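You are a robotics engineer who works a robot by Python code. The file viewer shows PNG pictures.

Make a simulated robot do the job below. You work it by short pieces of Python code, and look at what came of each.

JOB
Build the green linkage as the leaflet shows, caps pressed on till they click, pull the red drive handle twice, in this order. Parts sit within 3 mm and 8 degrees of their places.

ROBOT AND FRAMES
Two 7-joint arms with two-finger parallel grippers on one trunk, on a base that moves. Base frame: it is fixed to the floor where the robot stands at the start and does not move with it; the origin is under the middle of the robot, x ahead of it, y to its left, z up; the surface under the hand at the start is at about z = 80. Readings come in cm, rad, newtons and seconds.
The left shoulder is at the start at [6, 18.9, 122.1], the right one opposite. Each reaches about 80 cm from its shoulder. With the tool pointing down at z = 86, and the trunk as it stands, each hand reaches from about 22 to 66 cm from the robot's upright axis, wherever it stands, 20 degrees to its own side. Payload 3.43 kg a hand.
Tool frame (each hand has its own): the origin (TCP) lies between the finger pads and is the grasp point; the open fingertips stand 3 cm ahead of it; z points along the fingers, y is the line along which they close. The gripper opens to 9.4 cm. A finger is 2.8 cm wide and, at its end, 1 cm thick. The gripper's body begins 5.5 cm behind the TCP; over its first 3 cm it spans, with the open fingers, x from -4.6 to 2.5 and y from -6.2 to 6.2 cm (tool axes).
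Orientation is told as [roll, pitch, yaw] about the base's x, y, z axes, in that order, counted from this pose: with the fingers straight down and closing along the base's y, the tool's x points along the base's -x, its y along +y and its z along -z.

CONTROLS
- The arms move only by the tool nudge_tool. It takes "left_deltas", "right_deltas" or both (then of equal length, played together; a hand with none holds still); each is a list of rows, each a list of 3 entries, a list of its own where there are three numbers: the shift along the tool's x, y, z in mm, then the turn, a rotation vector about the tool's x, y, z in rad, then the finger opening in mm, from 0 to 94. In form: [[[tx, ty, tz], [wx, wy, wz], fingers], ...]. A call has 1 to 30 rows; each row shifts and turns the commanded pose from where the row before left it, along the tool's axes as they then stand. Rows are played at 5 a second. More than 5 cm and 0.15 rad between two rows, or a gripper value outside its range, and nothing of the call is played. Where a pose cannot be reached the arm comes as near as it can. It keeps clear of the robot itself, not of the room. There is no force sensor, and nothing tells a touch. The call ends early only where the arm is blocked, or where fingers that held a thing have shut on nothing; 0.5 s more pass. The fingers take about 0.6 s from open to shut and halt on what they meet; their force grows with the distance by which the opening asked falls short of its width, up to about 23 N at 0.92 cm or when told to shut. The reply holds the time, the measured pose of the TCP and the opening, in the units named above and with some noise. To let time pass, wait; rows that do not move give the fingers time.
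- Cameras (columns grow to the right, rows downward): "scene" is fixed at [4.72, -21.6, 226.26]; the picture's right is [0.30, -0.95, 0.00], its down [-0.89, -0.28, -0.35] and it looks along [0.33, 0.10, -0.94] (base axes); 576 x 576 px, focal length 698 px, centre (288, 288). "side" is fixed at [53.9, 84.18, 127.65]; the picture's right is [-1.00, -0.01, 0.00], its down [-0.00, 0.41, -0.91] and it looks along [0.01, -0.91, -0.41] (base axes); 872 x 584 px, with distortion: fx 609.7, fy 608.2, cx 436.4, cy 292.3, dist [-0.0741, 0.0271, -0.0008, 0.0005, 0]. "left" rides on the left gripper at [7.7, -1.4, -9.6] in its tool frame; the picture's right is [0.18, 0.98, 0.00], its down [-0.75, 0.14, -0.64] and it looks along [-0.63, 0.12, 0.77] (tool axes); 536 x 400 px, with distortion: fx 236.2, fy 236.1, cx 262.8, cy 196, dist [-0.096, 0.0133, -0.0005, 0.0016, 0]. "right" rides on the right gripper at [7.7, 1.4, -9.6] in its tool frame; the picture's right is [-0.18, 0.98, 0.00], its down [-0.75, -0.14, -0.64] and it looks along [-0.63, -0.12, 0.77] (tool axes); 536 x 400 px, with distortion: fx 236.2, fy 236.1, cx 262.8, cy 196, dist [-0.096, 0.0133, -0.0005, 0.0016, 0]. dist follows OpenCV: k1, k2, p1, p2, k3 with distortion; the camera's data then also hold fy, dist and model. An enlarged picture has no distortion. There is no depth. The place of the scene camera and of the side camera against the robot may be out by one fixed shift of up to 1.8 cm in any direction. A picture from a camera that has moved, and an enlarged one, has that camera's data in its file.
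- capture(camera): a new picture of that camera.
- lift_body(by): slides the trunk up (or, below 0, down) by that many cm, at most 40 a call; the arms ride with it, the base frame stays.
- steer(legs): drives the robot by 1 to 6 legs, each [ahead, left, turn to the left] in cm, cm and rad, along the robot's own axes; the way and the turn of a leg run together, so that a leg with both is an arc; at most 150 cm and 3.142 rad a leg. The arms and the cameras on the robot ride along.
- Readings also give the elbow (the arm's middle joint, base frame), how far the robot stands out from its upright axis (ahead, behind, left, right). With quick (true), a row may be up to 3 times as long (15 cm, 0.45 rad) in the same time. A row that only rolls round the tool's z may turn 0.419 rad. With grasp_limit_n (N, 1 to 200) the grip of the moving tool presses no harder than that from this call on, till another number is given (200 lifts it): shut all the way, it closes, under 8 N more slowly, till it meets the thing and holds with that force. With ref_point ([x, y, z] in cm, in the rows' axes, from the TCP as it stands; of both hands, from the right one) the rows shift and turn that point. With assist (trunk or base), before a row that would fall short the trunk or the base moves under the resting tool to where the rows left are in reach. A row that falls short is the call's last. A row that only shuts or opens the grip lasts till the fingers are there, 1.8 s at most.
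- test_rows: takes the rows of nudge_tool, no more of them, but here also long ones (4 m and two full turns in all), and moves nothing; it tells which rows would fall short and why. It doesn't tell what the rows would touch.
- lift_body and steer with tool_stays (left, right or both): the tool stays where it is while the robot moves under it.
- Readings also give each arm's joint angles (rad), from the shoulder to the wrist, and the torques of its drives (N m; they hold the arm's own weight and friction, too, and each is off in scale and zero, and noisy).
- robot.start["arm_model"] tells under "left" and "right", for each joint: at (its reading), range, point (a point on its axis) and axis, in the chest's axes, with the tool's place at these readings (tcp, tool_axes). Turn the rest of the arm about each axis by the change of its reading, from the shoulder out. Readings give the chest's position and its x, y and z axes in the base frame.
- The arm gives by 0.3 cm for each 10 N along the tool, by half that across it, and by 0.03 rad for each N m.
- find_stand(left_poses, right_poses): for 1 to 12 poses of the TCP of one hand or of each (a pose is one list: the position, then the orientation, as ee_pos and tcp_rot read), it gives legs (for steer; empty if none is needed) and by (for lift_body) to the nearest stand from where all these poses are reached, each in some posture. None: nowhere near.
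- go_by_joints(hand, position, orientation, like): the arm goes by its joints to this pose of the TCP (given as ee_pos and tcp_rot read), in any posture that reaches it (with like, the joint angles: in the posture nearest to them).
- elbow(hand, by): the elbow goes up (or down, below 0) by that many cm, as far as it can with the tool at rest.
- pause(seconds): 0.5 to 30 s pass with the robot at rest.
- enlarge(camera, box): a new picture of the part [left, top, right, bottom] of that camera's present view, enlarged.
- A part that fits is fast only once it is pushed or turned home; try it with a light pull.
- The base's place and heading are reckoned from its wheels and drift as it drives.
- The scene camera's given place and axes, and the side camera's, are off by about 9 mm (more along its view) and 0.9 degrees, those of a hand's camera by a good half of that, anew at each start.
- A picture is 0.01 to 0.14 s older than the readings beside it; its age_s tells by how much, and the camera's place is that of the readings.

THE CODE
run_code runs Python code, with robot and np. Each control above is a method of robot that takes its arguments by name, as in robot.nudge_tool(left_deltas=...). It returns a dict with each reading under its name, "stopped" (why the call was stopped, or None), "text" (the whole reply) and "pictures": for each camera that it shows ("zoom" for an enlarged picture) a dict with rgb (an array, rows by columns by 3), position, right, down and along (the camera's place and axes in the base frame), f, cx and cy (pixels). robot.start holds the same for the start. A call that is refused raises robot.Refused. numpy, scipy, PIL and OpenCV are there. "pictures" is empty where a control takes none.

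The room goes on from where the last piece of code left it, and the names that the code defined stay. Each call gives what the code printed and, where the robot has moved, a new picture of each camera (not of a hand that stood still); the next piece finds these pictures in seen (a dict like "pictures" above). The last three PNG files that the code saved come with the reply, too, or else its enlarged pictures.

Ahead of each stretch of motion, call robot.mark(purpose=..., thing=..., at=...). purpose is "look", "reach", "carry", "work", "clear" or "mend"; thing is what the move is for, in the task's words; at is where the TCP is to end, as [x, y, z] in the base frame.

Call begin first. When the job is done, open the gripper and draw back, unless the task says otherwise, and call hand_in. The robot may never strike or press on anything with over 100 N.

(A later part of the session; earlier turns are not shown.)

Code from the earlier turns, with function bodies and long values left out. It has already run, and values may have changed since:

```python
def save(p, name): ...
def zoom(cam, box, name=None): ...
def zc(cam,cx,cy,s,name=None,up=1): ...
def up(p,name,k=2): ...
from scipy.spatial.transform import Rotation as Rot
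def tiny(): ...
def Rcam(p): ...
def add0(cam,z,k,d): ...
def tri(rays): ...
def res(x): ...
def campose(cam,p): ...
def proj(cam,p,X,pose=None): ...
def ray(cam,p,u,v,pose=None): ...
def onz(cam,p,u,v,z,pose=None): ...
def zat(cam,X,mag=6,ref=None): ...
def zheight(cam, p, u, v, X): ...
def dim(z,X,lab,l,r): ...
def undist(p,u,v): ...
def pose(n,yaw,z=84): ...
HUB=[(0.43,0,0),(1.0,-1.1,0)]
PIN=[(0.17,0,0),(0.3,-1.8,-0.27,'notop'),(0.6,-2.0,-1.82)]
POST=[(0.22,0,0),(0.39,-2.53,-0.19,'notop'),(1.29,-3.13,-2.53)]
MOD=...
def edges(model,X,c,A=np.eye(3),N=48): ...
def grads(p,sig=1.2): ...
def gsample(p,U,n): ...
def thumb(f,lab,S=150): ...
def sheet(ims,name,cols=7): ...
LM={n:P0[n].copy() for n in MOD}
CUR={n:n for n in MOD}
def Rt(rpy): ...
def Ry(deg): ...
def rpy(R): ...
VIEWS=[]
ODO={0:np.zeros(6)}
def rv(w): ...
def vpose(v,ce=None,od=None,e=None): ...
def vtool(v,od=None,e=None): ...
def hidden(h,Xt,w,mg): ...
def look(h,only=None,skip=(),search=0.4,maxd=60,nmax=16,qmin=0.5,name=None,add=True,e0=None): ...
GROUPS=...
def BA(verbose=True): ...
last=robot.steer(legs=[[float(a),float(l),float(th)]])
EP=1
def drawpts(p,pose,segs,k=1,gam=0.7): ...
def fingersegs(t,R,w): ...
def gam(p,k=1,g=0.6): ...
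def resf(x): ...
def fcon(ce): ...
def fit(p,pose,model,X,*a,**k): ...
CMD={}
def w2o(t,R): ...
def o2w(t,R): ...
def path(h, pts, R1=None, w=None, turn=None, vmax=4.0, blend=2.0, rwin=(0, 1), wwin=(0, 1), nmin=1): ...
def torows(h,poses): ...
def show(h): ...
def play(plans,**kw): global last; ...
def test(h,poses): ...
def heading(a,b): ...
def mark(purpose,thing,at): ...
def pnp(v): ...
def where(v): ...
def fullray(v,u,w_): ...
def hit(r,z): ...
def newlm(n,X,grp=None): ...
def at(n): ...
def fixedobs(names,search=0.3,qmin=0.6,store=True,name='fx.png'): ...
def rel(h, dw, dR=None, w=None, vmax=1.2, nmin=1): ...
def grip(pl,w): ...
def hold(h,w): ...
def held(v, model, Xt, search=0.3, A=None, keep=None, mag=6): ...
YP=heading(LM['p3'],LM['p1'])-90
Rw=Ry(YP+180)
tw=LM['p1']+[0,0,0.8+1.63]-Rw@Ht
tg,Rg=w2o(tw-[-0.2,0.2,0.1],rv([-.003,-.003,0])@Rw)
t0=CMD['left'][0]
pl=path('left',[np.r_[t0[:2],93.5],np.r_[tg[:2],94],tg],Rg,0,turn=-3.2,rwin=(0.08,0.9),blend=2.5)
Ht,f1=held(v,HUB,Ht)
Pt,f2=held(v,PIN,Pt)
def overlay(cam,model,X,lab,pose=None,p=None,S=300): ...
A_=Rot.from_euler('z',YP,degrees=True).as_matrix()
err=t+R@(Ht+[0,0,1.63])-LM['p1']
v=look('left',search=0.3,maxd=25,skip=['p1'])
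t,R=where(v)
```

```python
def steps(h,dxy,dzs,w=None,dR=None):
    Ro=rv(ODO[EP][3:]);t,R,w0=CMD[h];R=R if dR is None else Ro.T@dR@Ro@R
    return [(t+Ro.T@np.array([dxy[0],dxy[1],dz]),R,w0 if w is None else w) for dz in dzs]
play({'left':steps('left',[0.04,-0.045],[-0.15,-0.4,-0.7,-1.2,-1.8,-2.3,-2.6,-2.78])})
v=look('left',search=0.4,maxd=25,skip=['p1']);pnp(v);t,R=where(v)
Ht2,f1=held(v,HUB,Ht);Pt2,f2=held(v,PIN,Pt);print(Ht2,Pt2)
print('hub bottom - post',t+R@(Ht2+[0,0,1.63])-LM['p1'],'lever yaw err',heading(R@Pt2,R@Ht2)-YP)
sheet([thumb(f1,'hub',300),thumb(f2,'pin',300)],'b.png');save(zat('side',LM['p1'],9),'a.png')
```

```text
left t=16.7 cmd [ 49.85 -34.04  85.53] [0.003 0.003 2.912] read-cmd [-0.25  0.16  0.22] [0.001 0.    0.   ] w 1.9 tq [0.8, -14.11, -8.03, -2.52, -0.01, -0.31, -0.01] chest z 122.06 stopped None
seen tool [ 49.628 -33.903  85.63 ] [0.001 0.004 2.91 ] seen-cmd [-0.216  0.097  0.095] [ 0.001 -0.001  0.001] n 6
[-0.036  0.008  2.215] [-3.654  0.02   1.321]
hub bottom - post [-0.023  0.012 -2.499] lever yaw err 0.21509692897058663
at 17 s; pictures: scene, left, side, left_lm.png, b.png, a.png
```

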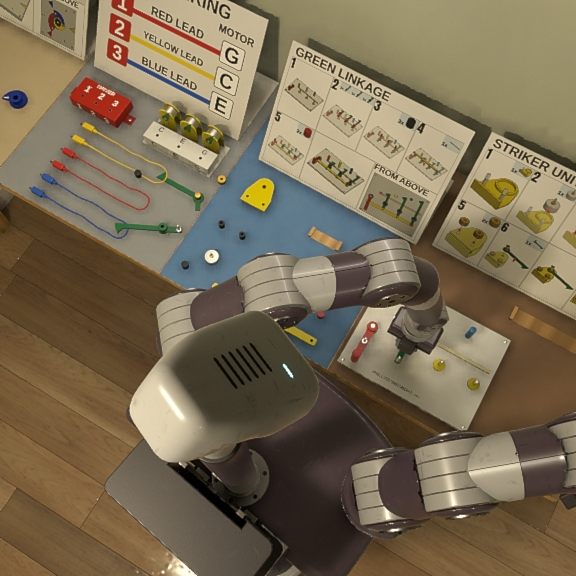

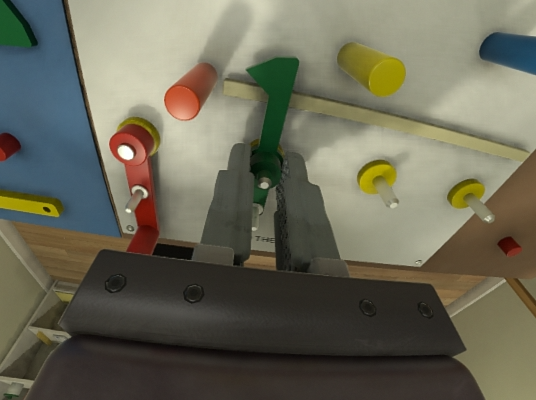

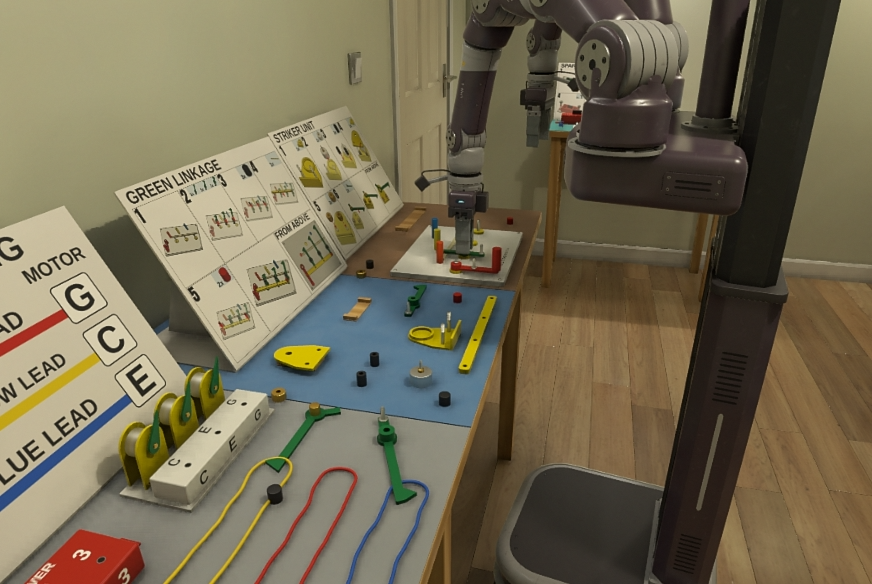

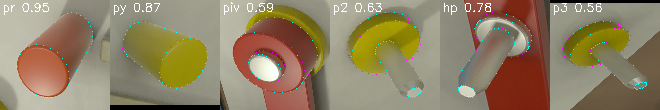

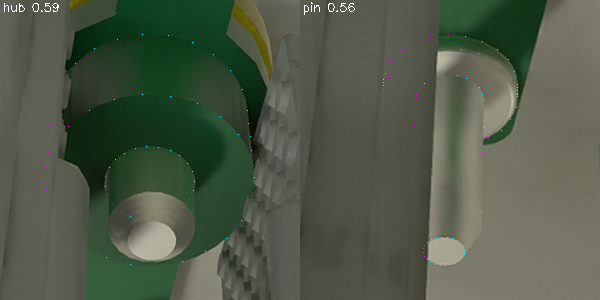

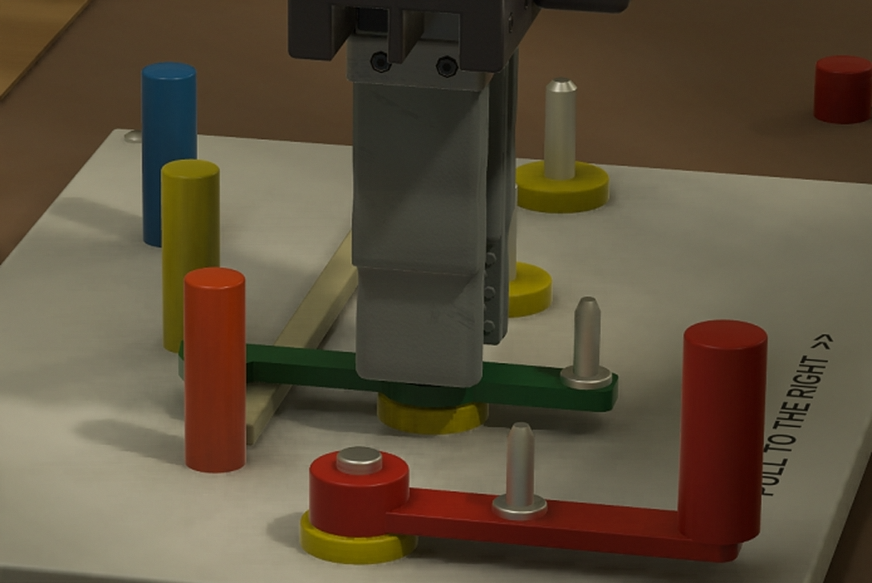

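```python
OFFS=dict(left=(np.array([-0.21,0.17,0.05]),np.array([0.002,0.002,0.0])),right=(np.zeros(3),np.zeros(3)))
def over(h,tw,Rw,w,zt,turn=None,rwin=(0.1,0.9),wwin=(0.1,0.8),blend=2.0,zt2=None):
    tg,Rg=w2o(np.array(tw)-OFFS[h][0],rv(-OFFS[h][1])@Rw);t0=CMD[h][0]
    return path(h,[np.r_[t0[:2],max(zt,t0[2])],np.r_[tg[:2],zt if zt2 is None else zt2],tg],Rg,w,turn=turn,rwin=rwin,wwin=wwin,blend=blend)
mark("clear","short green lever",CMD['left'][0])
play({'left':hold('left',32)})
yM=heading(at('Mp'),at('Mh'))
mark("reach","middle green lever",at('Mh')+[0,0,2.15])
play({'left':over('left',at('Mh')+[0,0,3.9],Ry(yM),32,92.5,rwin=(0.12,0.9))})
newlm('Sp',LM['p1']+A_@[-3.6,0,0]);fixedobs(['Sp'])
v=look('left',search=0.4,maxd=30,skip=['p1']);BA();t,R=where(v)
print('hub in tool',R.T@(at('Mh')-t),'pin',R.T@(at('Mp')-t));print('S pin',A_.T@(at('Sp')-LM['p1']))
```

```text
left t=17.2 cmd [ 49.85 -34.04  85.53] [0.003 0.003 2.912] read-cmd [-0.23  0.14  0.23] [0.004 0.002 0.   ] w 3.21 tq [0.36, -14.47, -7.94, -2.6, 0.0, -0.25, 0.03] chest z 122.06 stopped None
left t=20.9 cmd [ 59.43 -12.96  85.41] [ 0.002 -0.002 -1.76 ] read-cmd [-0.06  0.23  0.06] [ 0.003 -0.001  0.001] w 3.21 tq [0.58, -11.74, -6.71, -1.4, -0.11, -0.26, 0.0] chest z 122.21 stopped None
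rms 0.56 outl [(0, 'p1', 3.7), (0, 'p3', 3.7)]
left [-0.145 -0.417  0.379] [-0.092  2.785 -3.965] +- [0.024 0.03  0.026]
right [-0.173 -0.048  0.109] [ 2.32  -0.248  0.493] +- [0.037 0.04  0.029]
odo [0.047 0.12  0.013] [ 0.098 -0.007 -2.669]
seen tool [ 59.325 -12.796  85.469] [ 0.002  0.001 -1.759] seen-cmd [-0.151  0.162  0.046] [0.003 0.    0.004] n 5
hub in tool [ 0.007 -0.07   3.904] pin [ 3.609 -0.056  3.006]
S pin [  92.061   -6.426 -312.777]
at 21 s; pictures: scene, left, side, fx.png, left_lm.png
```

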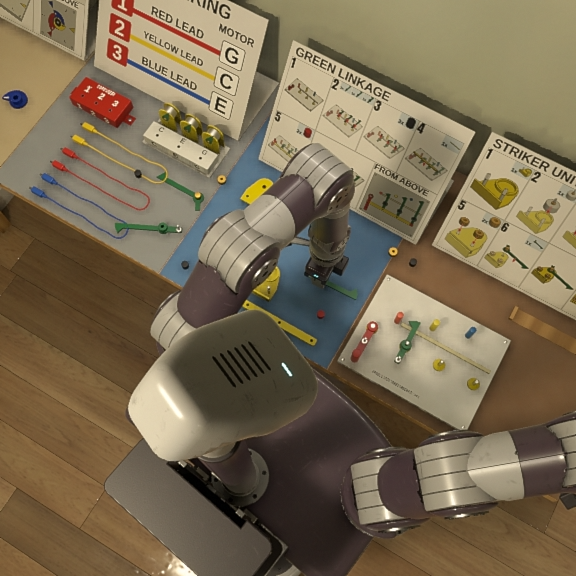

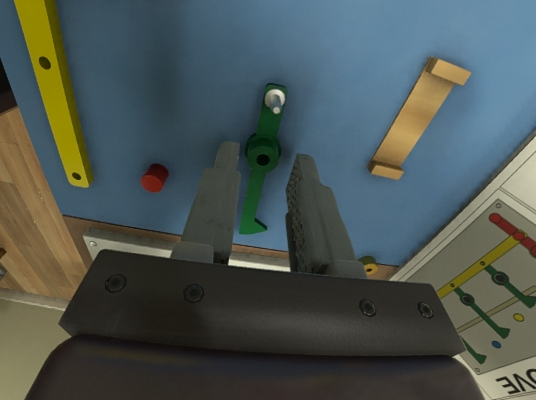

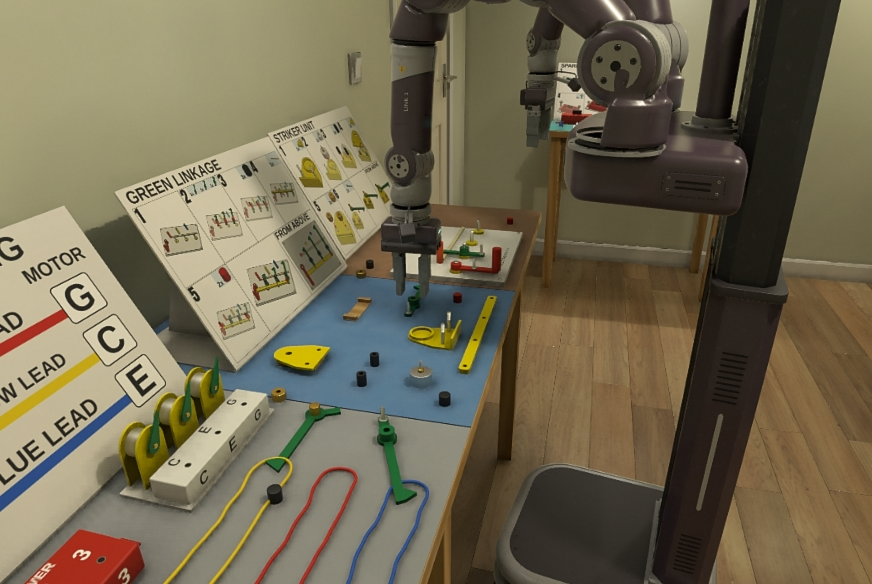

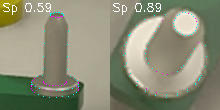

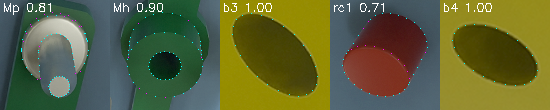

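```python
i=CUR.pop('Sp');del LM[i]
for vv in VIEWS: vv['obs'].pop(i,None)
def plate():
    global YP,A_
    YP=heading(LM['p3'],LM['piv'])-90;A_=Rot.from_euler('z',YP,degrees=True).as_matrix()
plate();PINS={}
def pins(posts,search=0.4,name='pins.png'):
    ims=[]
    for n in posts:
        X=PINS.get(n,np.r_[LM[n][:2],LM['hp'][2]]+A_@[-3.6,0,0])
        p=zat('scene',X,6);f=fit(p,campose('scene',p),PIN,X,search);ims.append(thumb(f,n,110))
        Y=onz('scene',p,*f['uv'],X[2]);d=A_.T@(Y-LM[n])
        if f['q']>0.6: PINS[n]=Y
        print('pin at',n,d[:2],'deg %.1f q %.2f'%(-np.degrees(np.arctan2(d[1],-d[0])),f['q']))
    sheet(ims,name)
pins(['piv','p1'])
def pick_lever(k,t,sg=1):
    global Ht,Pt
    play({'left':grip(rel('left',at(k+'h')+[0,0,2.1]-t,vmax=0.9),0)})
    v=look('left',skip=[k+'h',k+'p','p1'],search=0.3,maxd=30);pnp(v);t,R=where(v)
    Ht,f1=held(v,HUB,R.T@(at(k+'h')-t));Pt,f2=held(v,PIN,R.T@(at(k+'p')-t))
    print(Ht,Pt,f1['s'],f2['s'],f1['q'],f2['q'],'was',R.T@(at(k+'h')-t),R.T@(at(k+'p')-t))
    assert 1.7<last['left_gripper_width']<2.1 and f1['q']>0.55 and f2['q']>0.45
    del CUR[k+'h'],CUR[k+'p']
def lever_pose(post,clear):
    Rw=Ry(0);Rw=Ry(YP-heading(Rw@Pt,Rw@Ht));return LM[post]+[0,0,clear+1.63]-Rw@Ht,Rw
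def lever_err(post,skip):
    global v,t,R,Ht,Pt,err,yerr
    v=look('left',search=0.4,maxd=32,skip=skip);pnp(v);t,R=where(v)
    Ht,f1=held(v,HUB,Ht);Pt,f2=held(v,PIN,Pt);print(Ht,Pt,f1['s'],f2['s'],f1['q'],f2['q'],'res',np.abs(v['res']).max())
    err=t+R@(Ht+[0,0,1.63])-LM[post];yerr=heading(R@Pt,R@Ht)-YP;print('hub bottom - post',err,'lever yaw err',yerr)
pick_lever('M',t)
tw,Rw=lever_pose('p2',0.6)
mark("carry","middle green lever",tw-[0,0,3.1])
play({'left':over('left',tw,Rw,0,93,zt2=93.5)})
lever_err('p2',['p1','p2']);save(zat('side',LM['p2'],9),'a.png')
```

```text
pin at piv [-3.582 -0.012] deg 0.2 q 0.94
pin at p1 [-3.587 -0.025] deg 0.4 q 0.89
left t=22.5 cmd [ 59.37 -12.94  83.6 ] [ 0.002 -0.002 -1.76 ] read-cmd [-0.14  0.16  0.04] [0.005 0.    0.001] w 1.89 tq [0.39, -12.49, -6.86, -1.37, -0.03, -0.21, 0.02] chest z 122.2 stopped None
seen tool [ 59.228 -12.824  83.647] [-0.001  0.003 -1.758] seen-cmd [-0.187  0.112  0.028] [0.006 0.002 0.005] n 2
[0.045 0.004 2.082] [3.64  0.01  1.193] -0.00017980896474208304 0.002227259722783391 0.8071428571428572 0.8685714285714285 was [0.049 0.028 2.082] [3.653 0.044 1.193]
left t=26.0 cmd [ 48.05 -41.92  88.52] [-0.002 -0.002 -0.229] read-cmd [-0.27  0.26  0.21] [-0.002 -0.    -0.001] w 1.89 tq [0.53, -15.8, -9.49, -3.43, 0.01, -0.15, -0.05] chest z 122.13 stopped None
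seen tool [ 47.861 -41.717  88.698] [-0.003 -0.001 -0.233] seen-cmd [-0.162  0.167  0.163] [-0.001  0.002 -0.001] n 4
[0.033 0.005 2.082] [3.628 0.01  1.193] -0.001473102217913693 0.004767442950358695 0.7214285714285714 0.8914285714285715 res 0.5988597982458101
hub bottom - post [ 0.058 -0.016  0.713] lever yaw err -0.1116563646976978
at 26 s; pictures: scene, left, side, pins.png, left_lm.png, a.png
```

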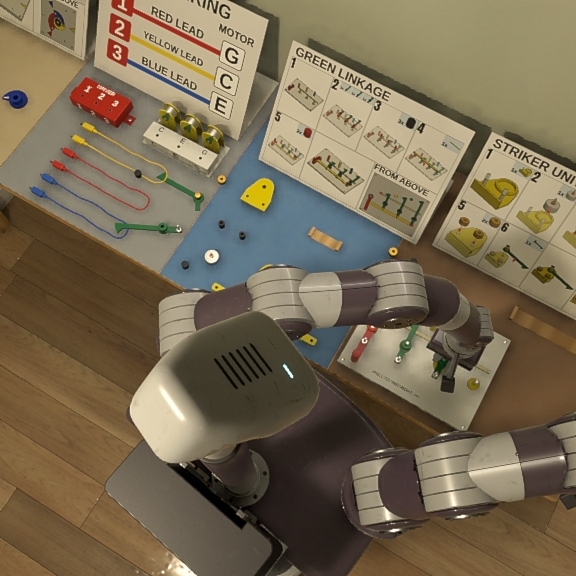

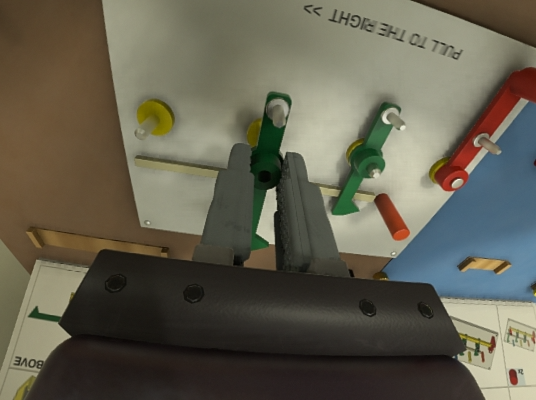

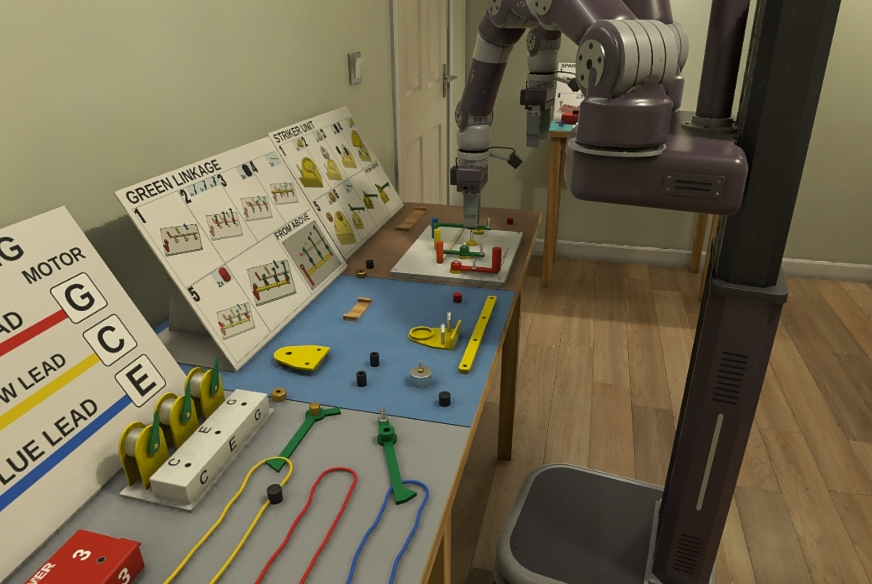

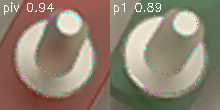

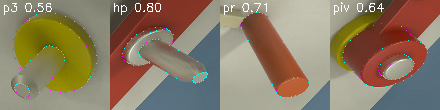

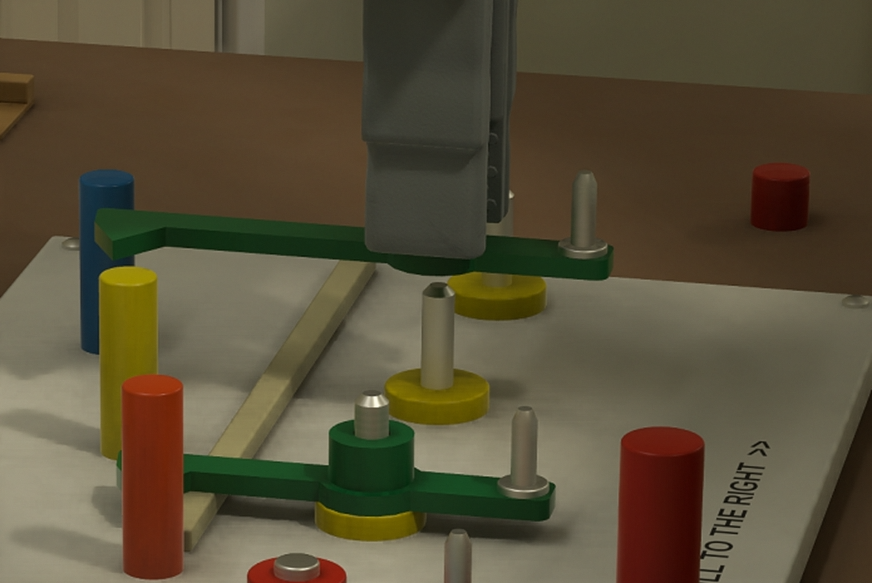

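```python
def down_post(dxy,h0):
    return steps('left',dxy,[-h0*0.5,-h0+0.05,-h0-0.2,-h0-0.5,-h0-1.0,-h0-1.6,-h0-2.1,-h0-2.4,-h0-2.54])
MOD['p1']=[(0.22,0.05,0.05),(0.39,-0.87,-0.14,'notop'),(1.0,-1.95,-0.87)]
play({'left':down_post([-0.03,0.0],err[2])})
lever_err('p2',['p2']);save(zat('side',LM['p2'],9)['rgb'][100:480,100:750],'a.png')
```

```text
left t=28.0 cmd [ 48.02 -41.92  85.27] [-0.002 -0.002 -0.229] read-cmd [-0.15  0.16  0.23] [ 0.     0.002 -0.003] w 1.89 tq [1.84, -14.88, -9.17, -4.03, -0.37, -0.55, -0.01] chest z 122.15 stopped None
seen tool [ 47.859 -41.716  85.454] [-0.001  0.002 -0.234] seen-cmd [-0.134  0.169  0.172] [ 0.001  0.004 -0.002] n 4
[0.036 0.005 2.082] [3.627 0.006 1.193] -0.0023860853007399347 0.003722399899429879 0.5642857142857143 0.8571428571428571 res 1.7495568234834713
hub bottom - post [ 0.048 -0.005 -2.531] lever yaw err -0.052944836337594836
at 28 s; pictures: scene, left, side, left_lm.png, a.png
```

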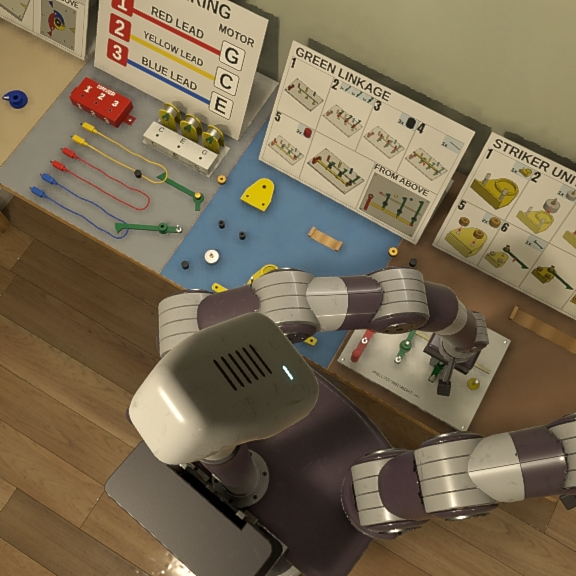

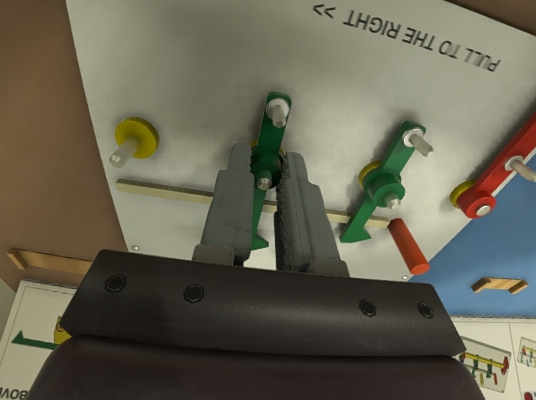

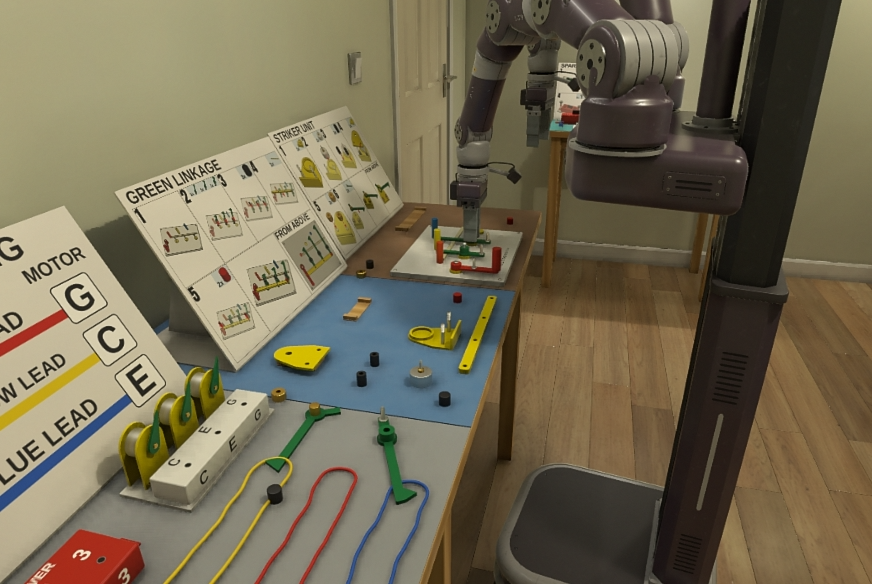

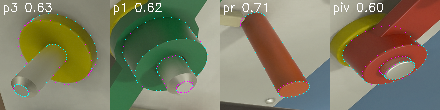

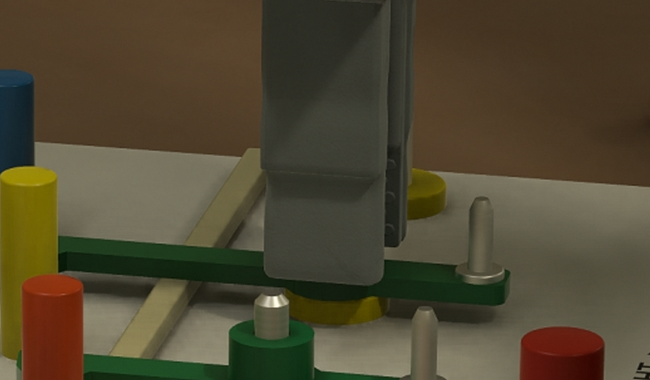

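```python
MOD['p2']=MOD['p1']
mark("clear","middle green lever",CMD['left'][0])
play({'left':hold('left',32)})
OFFS['left']=(np.array([-0.16,0.16,0.06]),np.array([0.002,0.002,0.002]))
yL=heading(at('Lp'),at('Lh'))
mark("reach","long green lever",at('Lh')+[0,0,2.15])
play({'left':over('left',at('Lh')+[0,0,3.9],Ry(yL),32,93,rwin=(0.07,0.93))})
v=look('left',search=0.5,maxd=30);pnp(v);t,R=where(v)
print('hub in tool',R.T@(at('Lh')-t),'pin',R.T@(at('Lp')-t));pins(['p1','p2'])
```

```text
left t=28.8 cmd [ 48.02 -41.92  85.27] [-0.002 -0.002 -0.229] read-cmd [-0.09  0.23  0.12] [ 0.002  0.002 -0.003] w 3.19 tq [0.62, -15.79, -9.13, -3.44, -0.01, -0.25, 0.0] chest z 122.07 stopped None
left t=33.8 cmd [60.67 24.97 85.38] [-0.001  0.002  1.792] read-cmd [-0.19  0.36  0.13] [0.004 0.003 0.   ] w 3.19 tq [-0.11, -13.91, -7.74, -2.14, -0.07, -0.28, 0.03] chest z 121.95 stopped None
seen tool [60.646 25.312 85.481] [ 0.001 -0.     1.79 ] seen-cmd [-0.17   0.338  0.081] [0.002 0.003 0.001] n 4
hub in tool [0.177 0.023 3.921] pin [3.775 0.02  3.022]
pin at p1 [-3.588 -0.025] deg 0.4 q 0.91
pin at p2 [-3.535 -0.008] deg 0.1 q 0.88
at 34 s; pictures: scene, left, side, left_lm.png, pins.png
```

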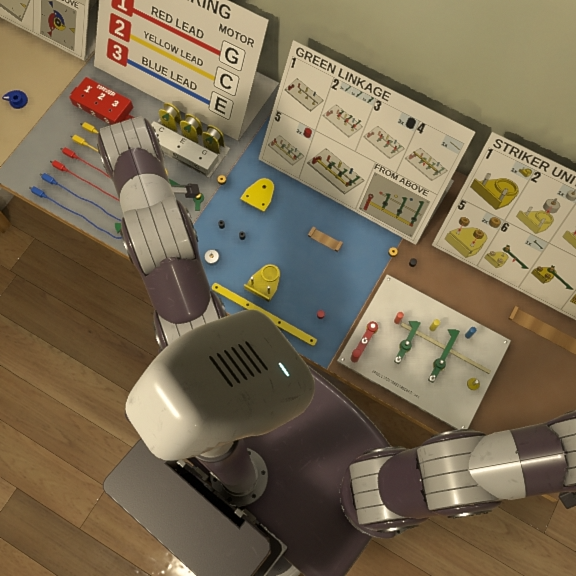

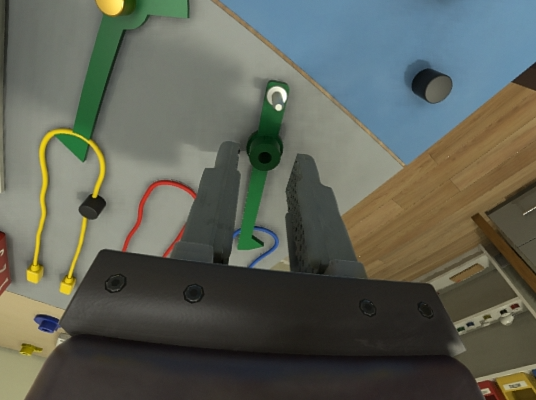

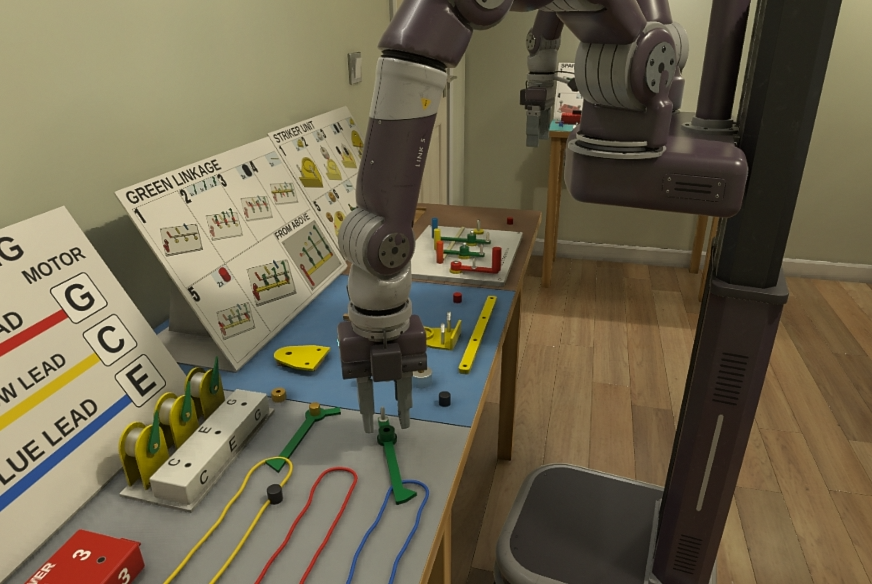

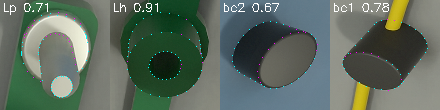

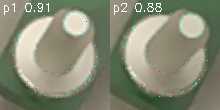

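```python
pick_lever('L',t)
tw,Rw=lever_pose('p3',0.6)
OFFS['left']=(np.array([-0.15,0.17,0.18]),np.array([0.001,0.003,-0.002]))
pl=over('left',tw,Rw,0,93,zt2=93.5,rwin=(0.07,0.9));test('left',pl)
```

```text
left t=35.4 cmd [60.68 24.79 83.56] [-0.001  0.002  1.792] read-cmd [-0.06  0.27  0.18] [ 0.001  0.003 -0.001] w 1.92 tq [0.5, -13.59, -8.01, -2.56, 0.04, -0.26, -0.06] chest z 121.95 stopped None
seen tool [60.682 25.098 83.669] [ 0.003 -0.001  1.789] seen-cmd [-0.145  0.303  0.09 ] [0.002 0.005 0.   ] n 2
[-0.052  0.006  2.109] [3.547 0.011 1.207] -0.0013734903002280716 0.0030813822831662033 0.75 0.7257142857142858 was [-0.038  0.012  2.109] [3.56  0.008 1.207]
24 every row is in reach
at 35 s; pictures: scene, left, side, left_lm.png
```

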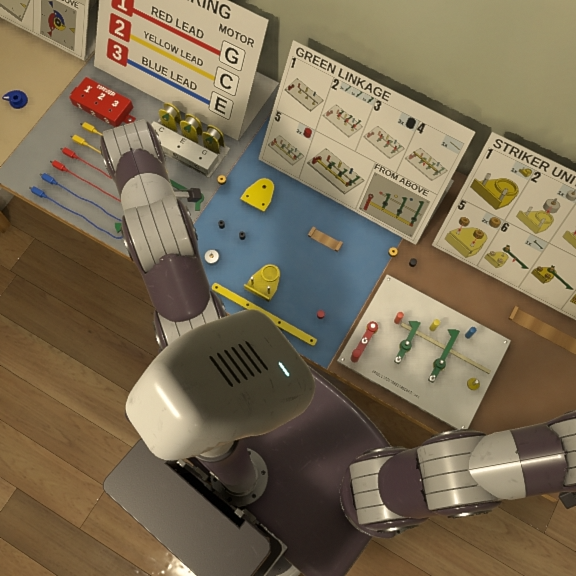

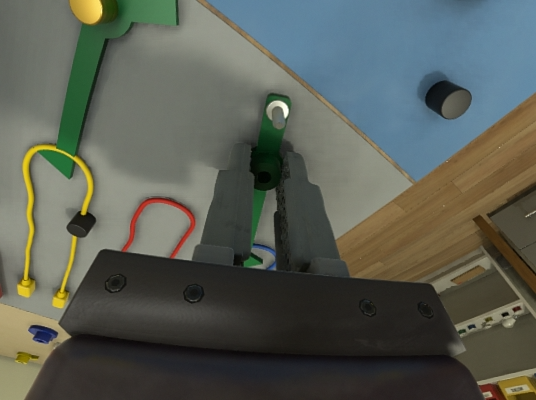

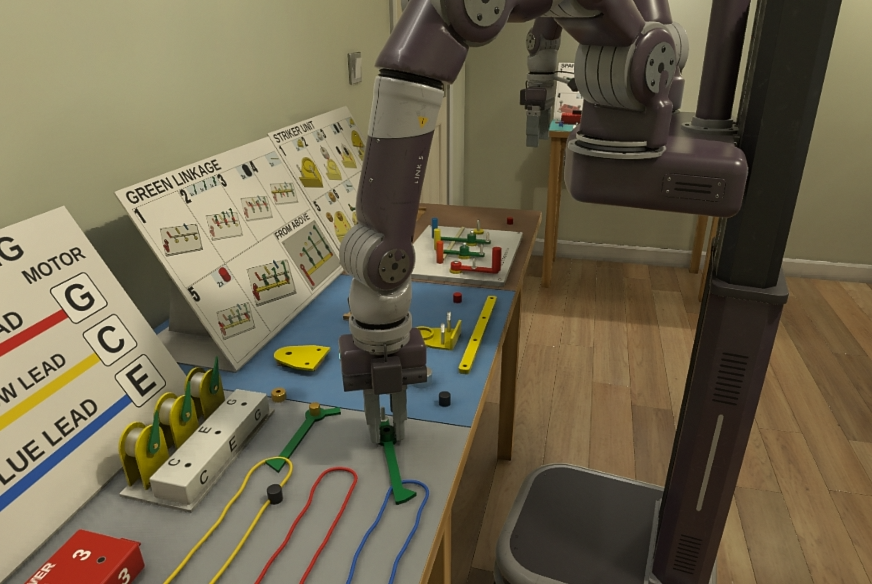

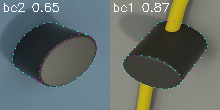

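```python
for n,k in (('p1','q1'),('p2','q2')):
    LM[k]=PINS[n].copy();CUR[k]=k;MOD[k]=PIN
GROUPS.append(['hp','q1','q2']);fixedobs(['q1','q2'],search=0.15,qmin=0.5)
mark("carry","long green lever",tw-[0,0,3.1])
play({'left':pl})
lever_err('p3',['p3']);BA();t,R=where(v);err=t+R@(Ht+[0,0,1.63])-LM['p3'];print(err);save(zat('side',LM['p3'],9),'a.png')
```

```text
left t=41.3 cmd [ 46.08 -49.69  88.43] [-0.    -0.003 -0.227] read-cmd [-0.29 -0.02  0.16] [-0.001 -0.003 -0.003] w 1.92 tq [0.55, -17.04, -10.44, -4.7, 0.03, -0.16, 0.02] chest z 121.92 stopped None
seen tool [ 45.791 -49.657  88.585] [-0.002 -0.003 -0.23 ] seen-cmd [-0.237 -0.013  0.146] [-0.001  0.     0.   ] n 8
[-0.048  0.004  2.109] [3.548 0.011 1.207] -0.0020991446550636464 0.0040129690632576 0.7785714285714286 0.8457142857142858 res 0.9475333128693266
hub bottom - post [-0.081 -0.193  0.566] lever yaw err 0.059451808967098785
rms 0.54 outl []
left [-0.122 -0.4    0.388] [-0.204  1.734 -2.534] +- [0.02  0.026 0.024]
right [-0.174 -0.055  0.106] [ 2.667 -0.643  1.368] +- [0.037 0.04  0.029]
odo [0.048 0.043 0.016] [ 0.292  0.187 -1.829]
seen tool [ 45.739 -49.696  88.559] [-0.002 -0.004 -0.229] seen-cmd [-0.322  0.001  0.13 ] [-0.002 -0.     0.   ] n 8
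[-0.112 -0.204  0.566]
at 41 s; pictures: scene, left, side, fx.png, left_lm.png, a.png
```

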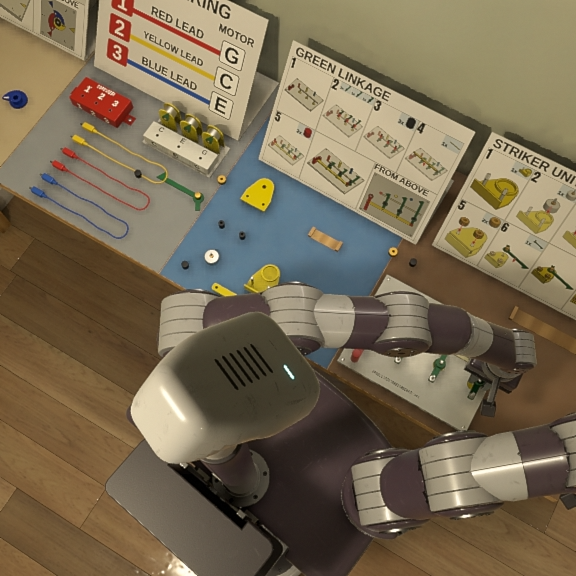

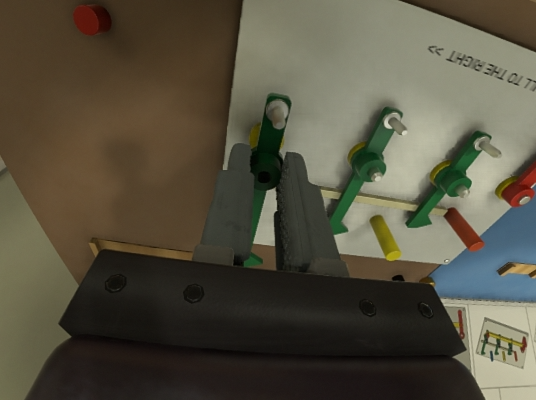

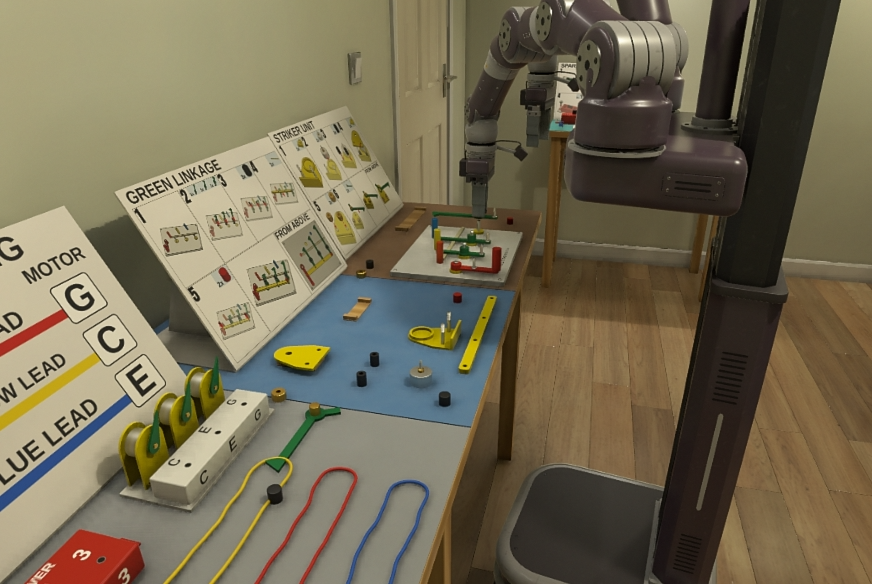

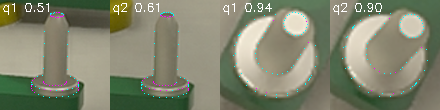

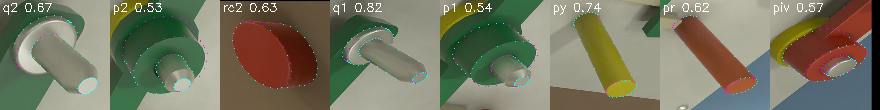

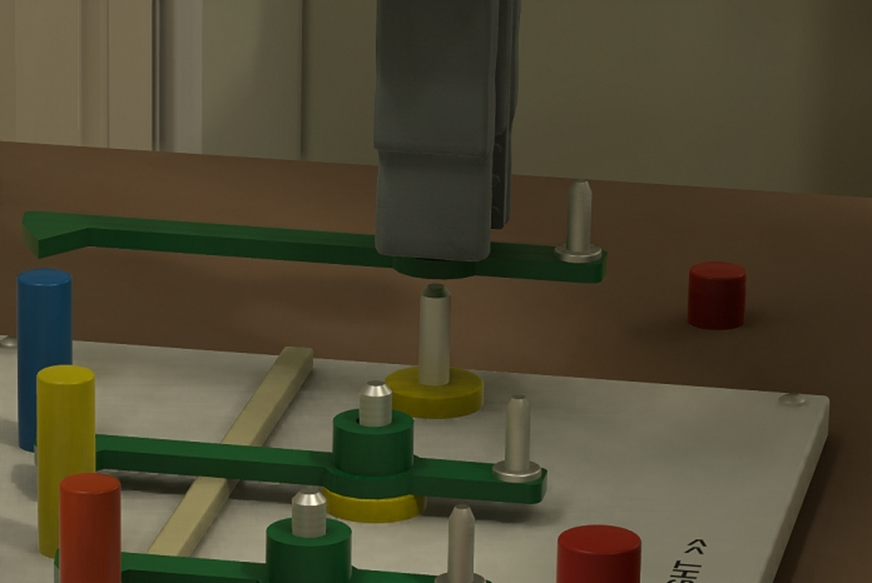

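```python
play({'left':steps('left',[0.07,0.18],[-0.2,-0.36])})
lever_err('p3',['p3']);tiny()
```

```text
left t=42.1 cmd [ 46.15 -49.51  88.07] [-0.    -0.003 -0.227] read-cmd [-0.07  0.1   0.06] [-0.001 -0.003 -0.003] w 1.92 tq [0.49, -17.64, -10.03, -4.7, -0.02, -0.27, -0.02] chest z 121.92 stopped None
seen tool [ 46.032 -49.389  88.198] [-0.002 -0.004 -0.229] seen-cmd [-0.099  0.128  0.129] [-0.002 -0.     0.   ] n 7
[-0.069  0.02   2.109] [3.529 0.032 1.207] -0.001995227143936476 0.0038549866138393504 0.7857142857142857 0.8171428571428572 res 0.8871026418943261
hub bottom - post [0.206 0.115 0.205] lever yaw err 0.03936591171421
at 42 s; pictures: scene, left, side, left_lm.png, t.png
```

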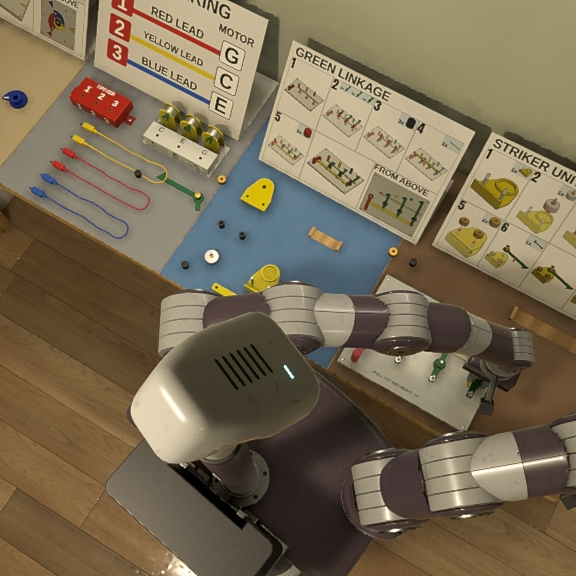

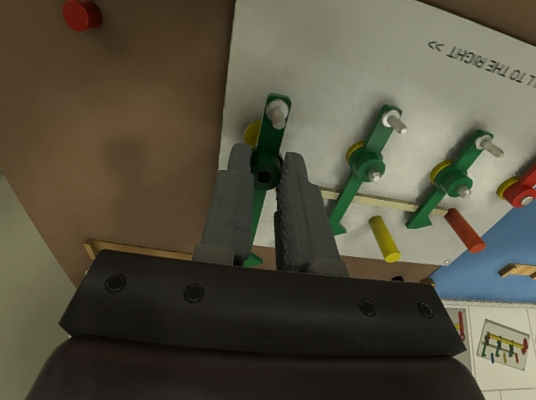

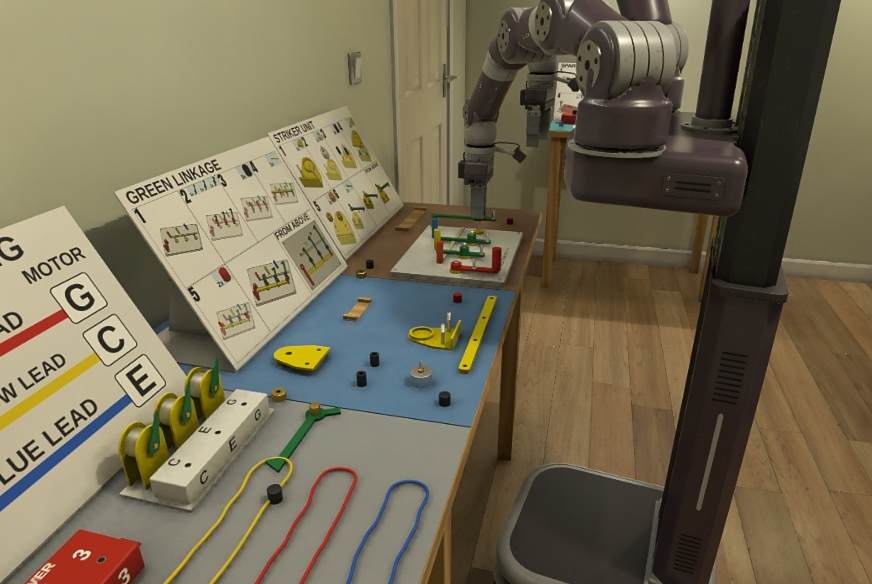

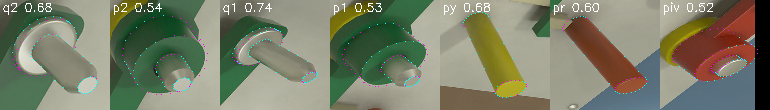

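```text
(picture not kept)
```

```python
pl=steps('left',[-0.11,-0.085],[-0.08,-0.25,-0.45,-0.7,-1.2,-1.8,-2.3,-2.6,-2.75])
play({'left':pl[:4]})
lever_err('p3',['p3'])
if np.hypot(*err[:2])<0.1 and err[2]<-0.35:
    play({'left':pl[4:]});lever_err('p3',['p3'])
save(zat('side',LM['p3'],9)['rgb'][100:480,0:750],'a.png')
```

```text
left t=43.3 cmd [ 46.04 -49.59  87.37] [-0.    -0.003 -0.227] read-cmd [-0.11  0.19  0.1 ] [-0.003 -0.002 -0.003] w 1.92 tq [0.22, -16.93, -8.92, -3.66, 0.0, 0.09, 0.03] chest z 121.92 stopped None
seen tool [ 45.815 -49.459  87.419] [-0.002 -0.004 -0.229] seen-cmd [-0.206  0.142  0.05 ] [-0.002 -0.001  0.   ] n 6
[-0.07   0.019  2.109] [3.529 0.031 1.207] -0.0016081560602874397 0.0036779548375176926 0.75 0.8457142857142858 res 0.8203133581941895
hub bottom - post [-0.008  0.042 -0.574] lever yaw err 0.04262199491529728
left t=44.7 cmd [ 46.04 -49.59  85.32] [-0.    -0.003 -0.227] read-cmd [-0.14  0.26  0.15] [-0.003 -0.    -0.003] w 1.92 tq [2.06, -15.1, -8.4, -3.32, -0.46, 0.14, -0.02] chest z 121.99 stopped None
seen tool [ 45.854 -49.491  85.539] [-0.006 -0.005 -0.228] seen-cmd [-0.167  0.11   0.22 ] [-0.006 -0.     0.001] n 3
[-0.067  0.02   2.109] [3.529 0.03  1.207] -0.003167548554869081 0.003586934319541117 0.6071428571428571 0.8342857142857143 res 1.5488918155393876
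hub bottom - post [ 0.027 -0.005 -2.454] lever yaw err 0.0476771640597029
at 45 s; pictures: scene, left, side, left_lm.png, a.png
```

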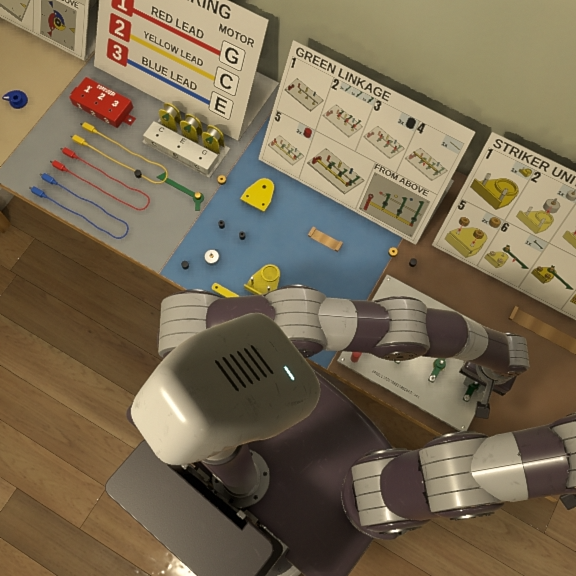

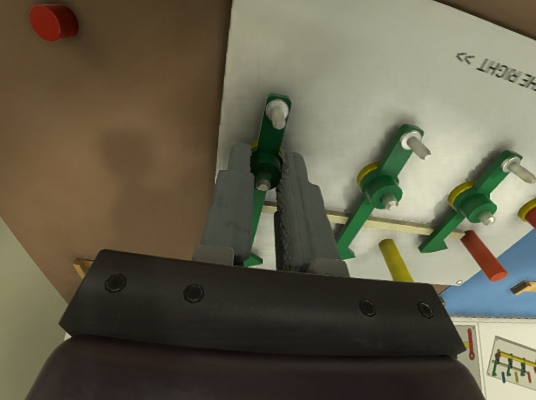

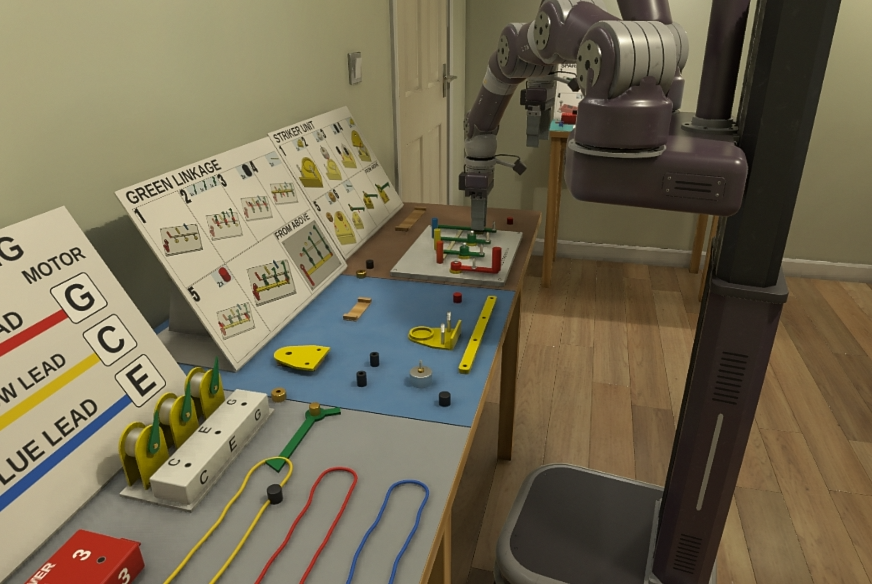

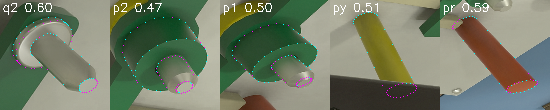

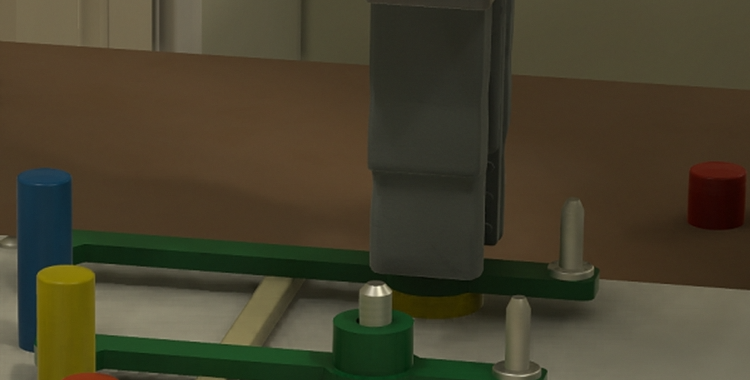

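```python
MOD['p3']=MOD['p1']
mark("clear","long green lever",CMD['left'][0])
play({'left':hold('left',30)})
OFFS['left']=(np.array([-0.17,0.16,0.08]),np.array([0.001,0.002,0.0]))
mark("reach","black cap",at('bc3')+[0,0,2.0])
play({'left':over('left',at('bc3')+[0,0,3.9],Ry(YP),30,92.5)})
v=look('left',search=0.5,maxd=30);pnp(v);t,R=where(v)
print('cap in tool',R.T@(at('bc3')-t));pins(['p1','p2','p3'])
save(zat('side',LM['p2'],7),'a.png')
```

```text
left t=45.6 cmd [ 46.04 -49.59  85.32] [-0.    -0.003 -0.227] read-cmd [-0.13  0.28  0.12] [-0.002  0.003 -0.001] w 2.99 tq [0.51, -17.42, -10.05, -4.43, 0.05, -0.25, -0.04] chest z 121.98 stopped None
left t=48.7 cmd [ 69.3  -31.22  85.23] [-0.001 -0.002 -0.231] read-cmd [-0.23  0.21  0.15] [-0.002  0.002  0.003] w 2.99 tq [0.2, -16.77, -9.53, -3.8, -0.01, -0.25, 0.04] chest z 122.0 stopped None
seen tool [ 69.081 -31.06   85.285] [-0.001  0.001 -0.228] seen-cmd [-0.233  0.212  0.059] [-0.     0.003  0.005] n 2
cap in tool [-0.076 -0.032  3.879]
pin at p1 [-3.594 -0.019] deg 0.3 q 0.87
pin at p2 [-3.546 -0.002] deg 0.0 q 0.88
pin at p3 [-3.581  0.021] deg -0.3 q 0.84
at 49 s; pictures: scene, left, side, left_lm.png, pins.png, a.png
```

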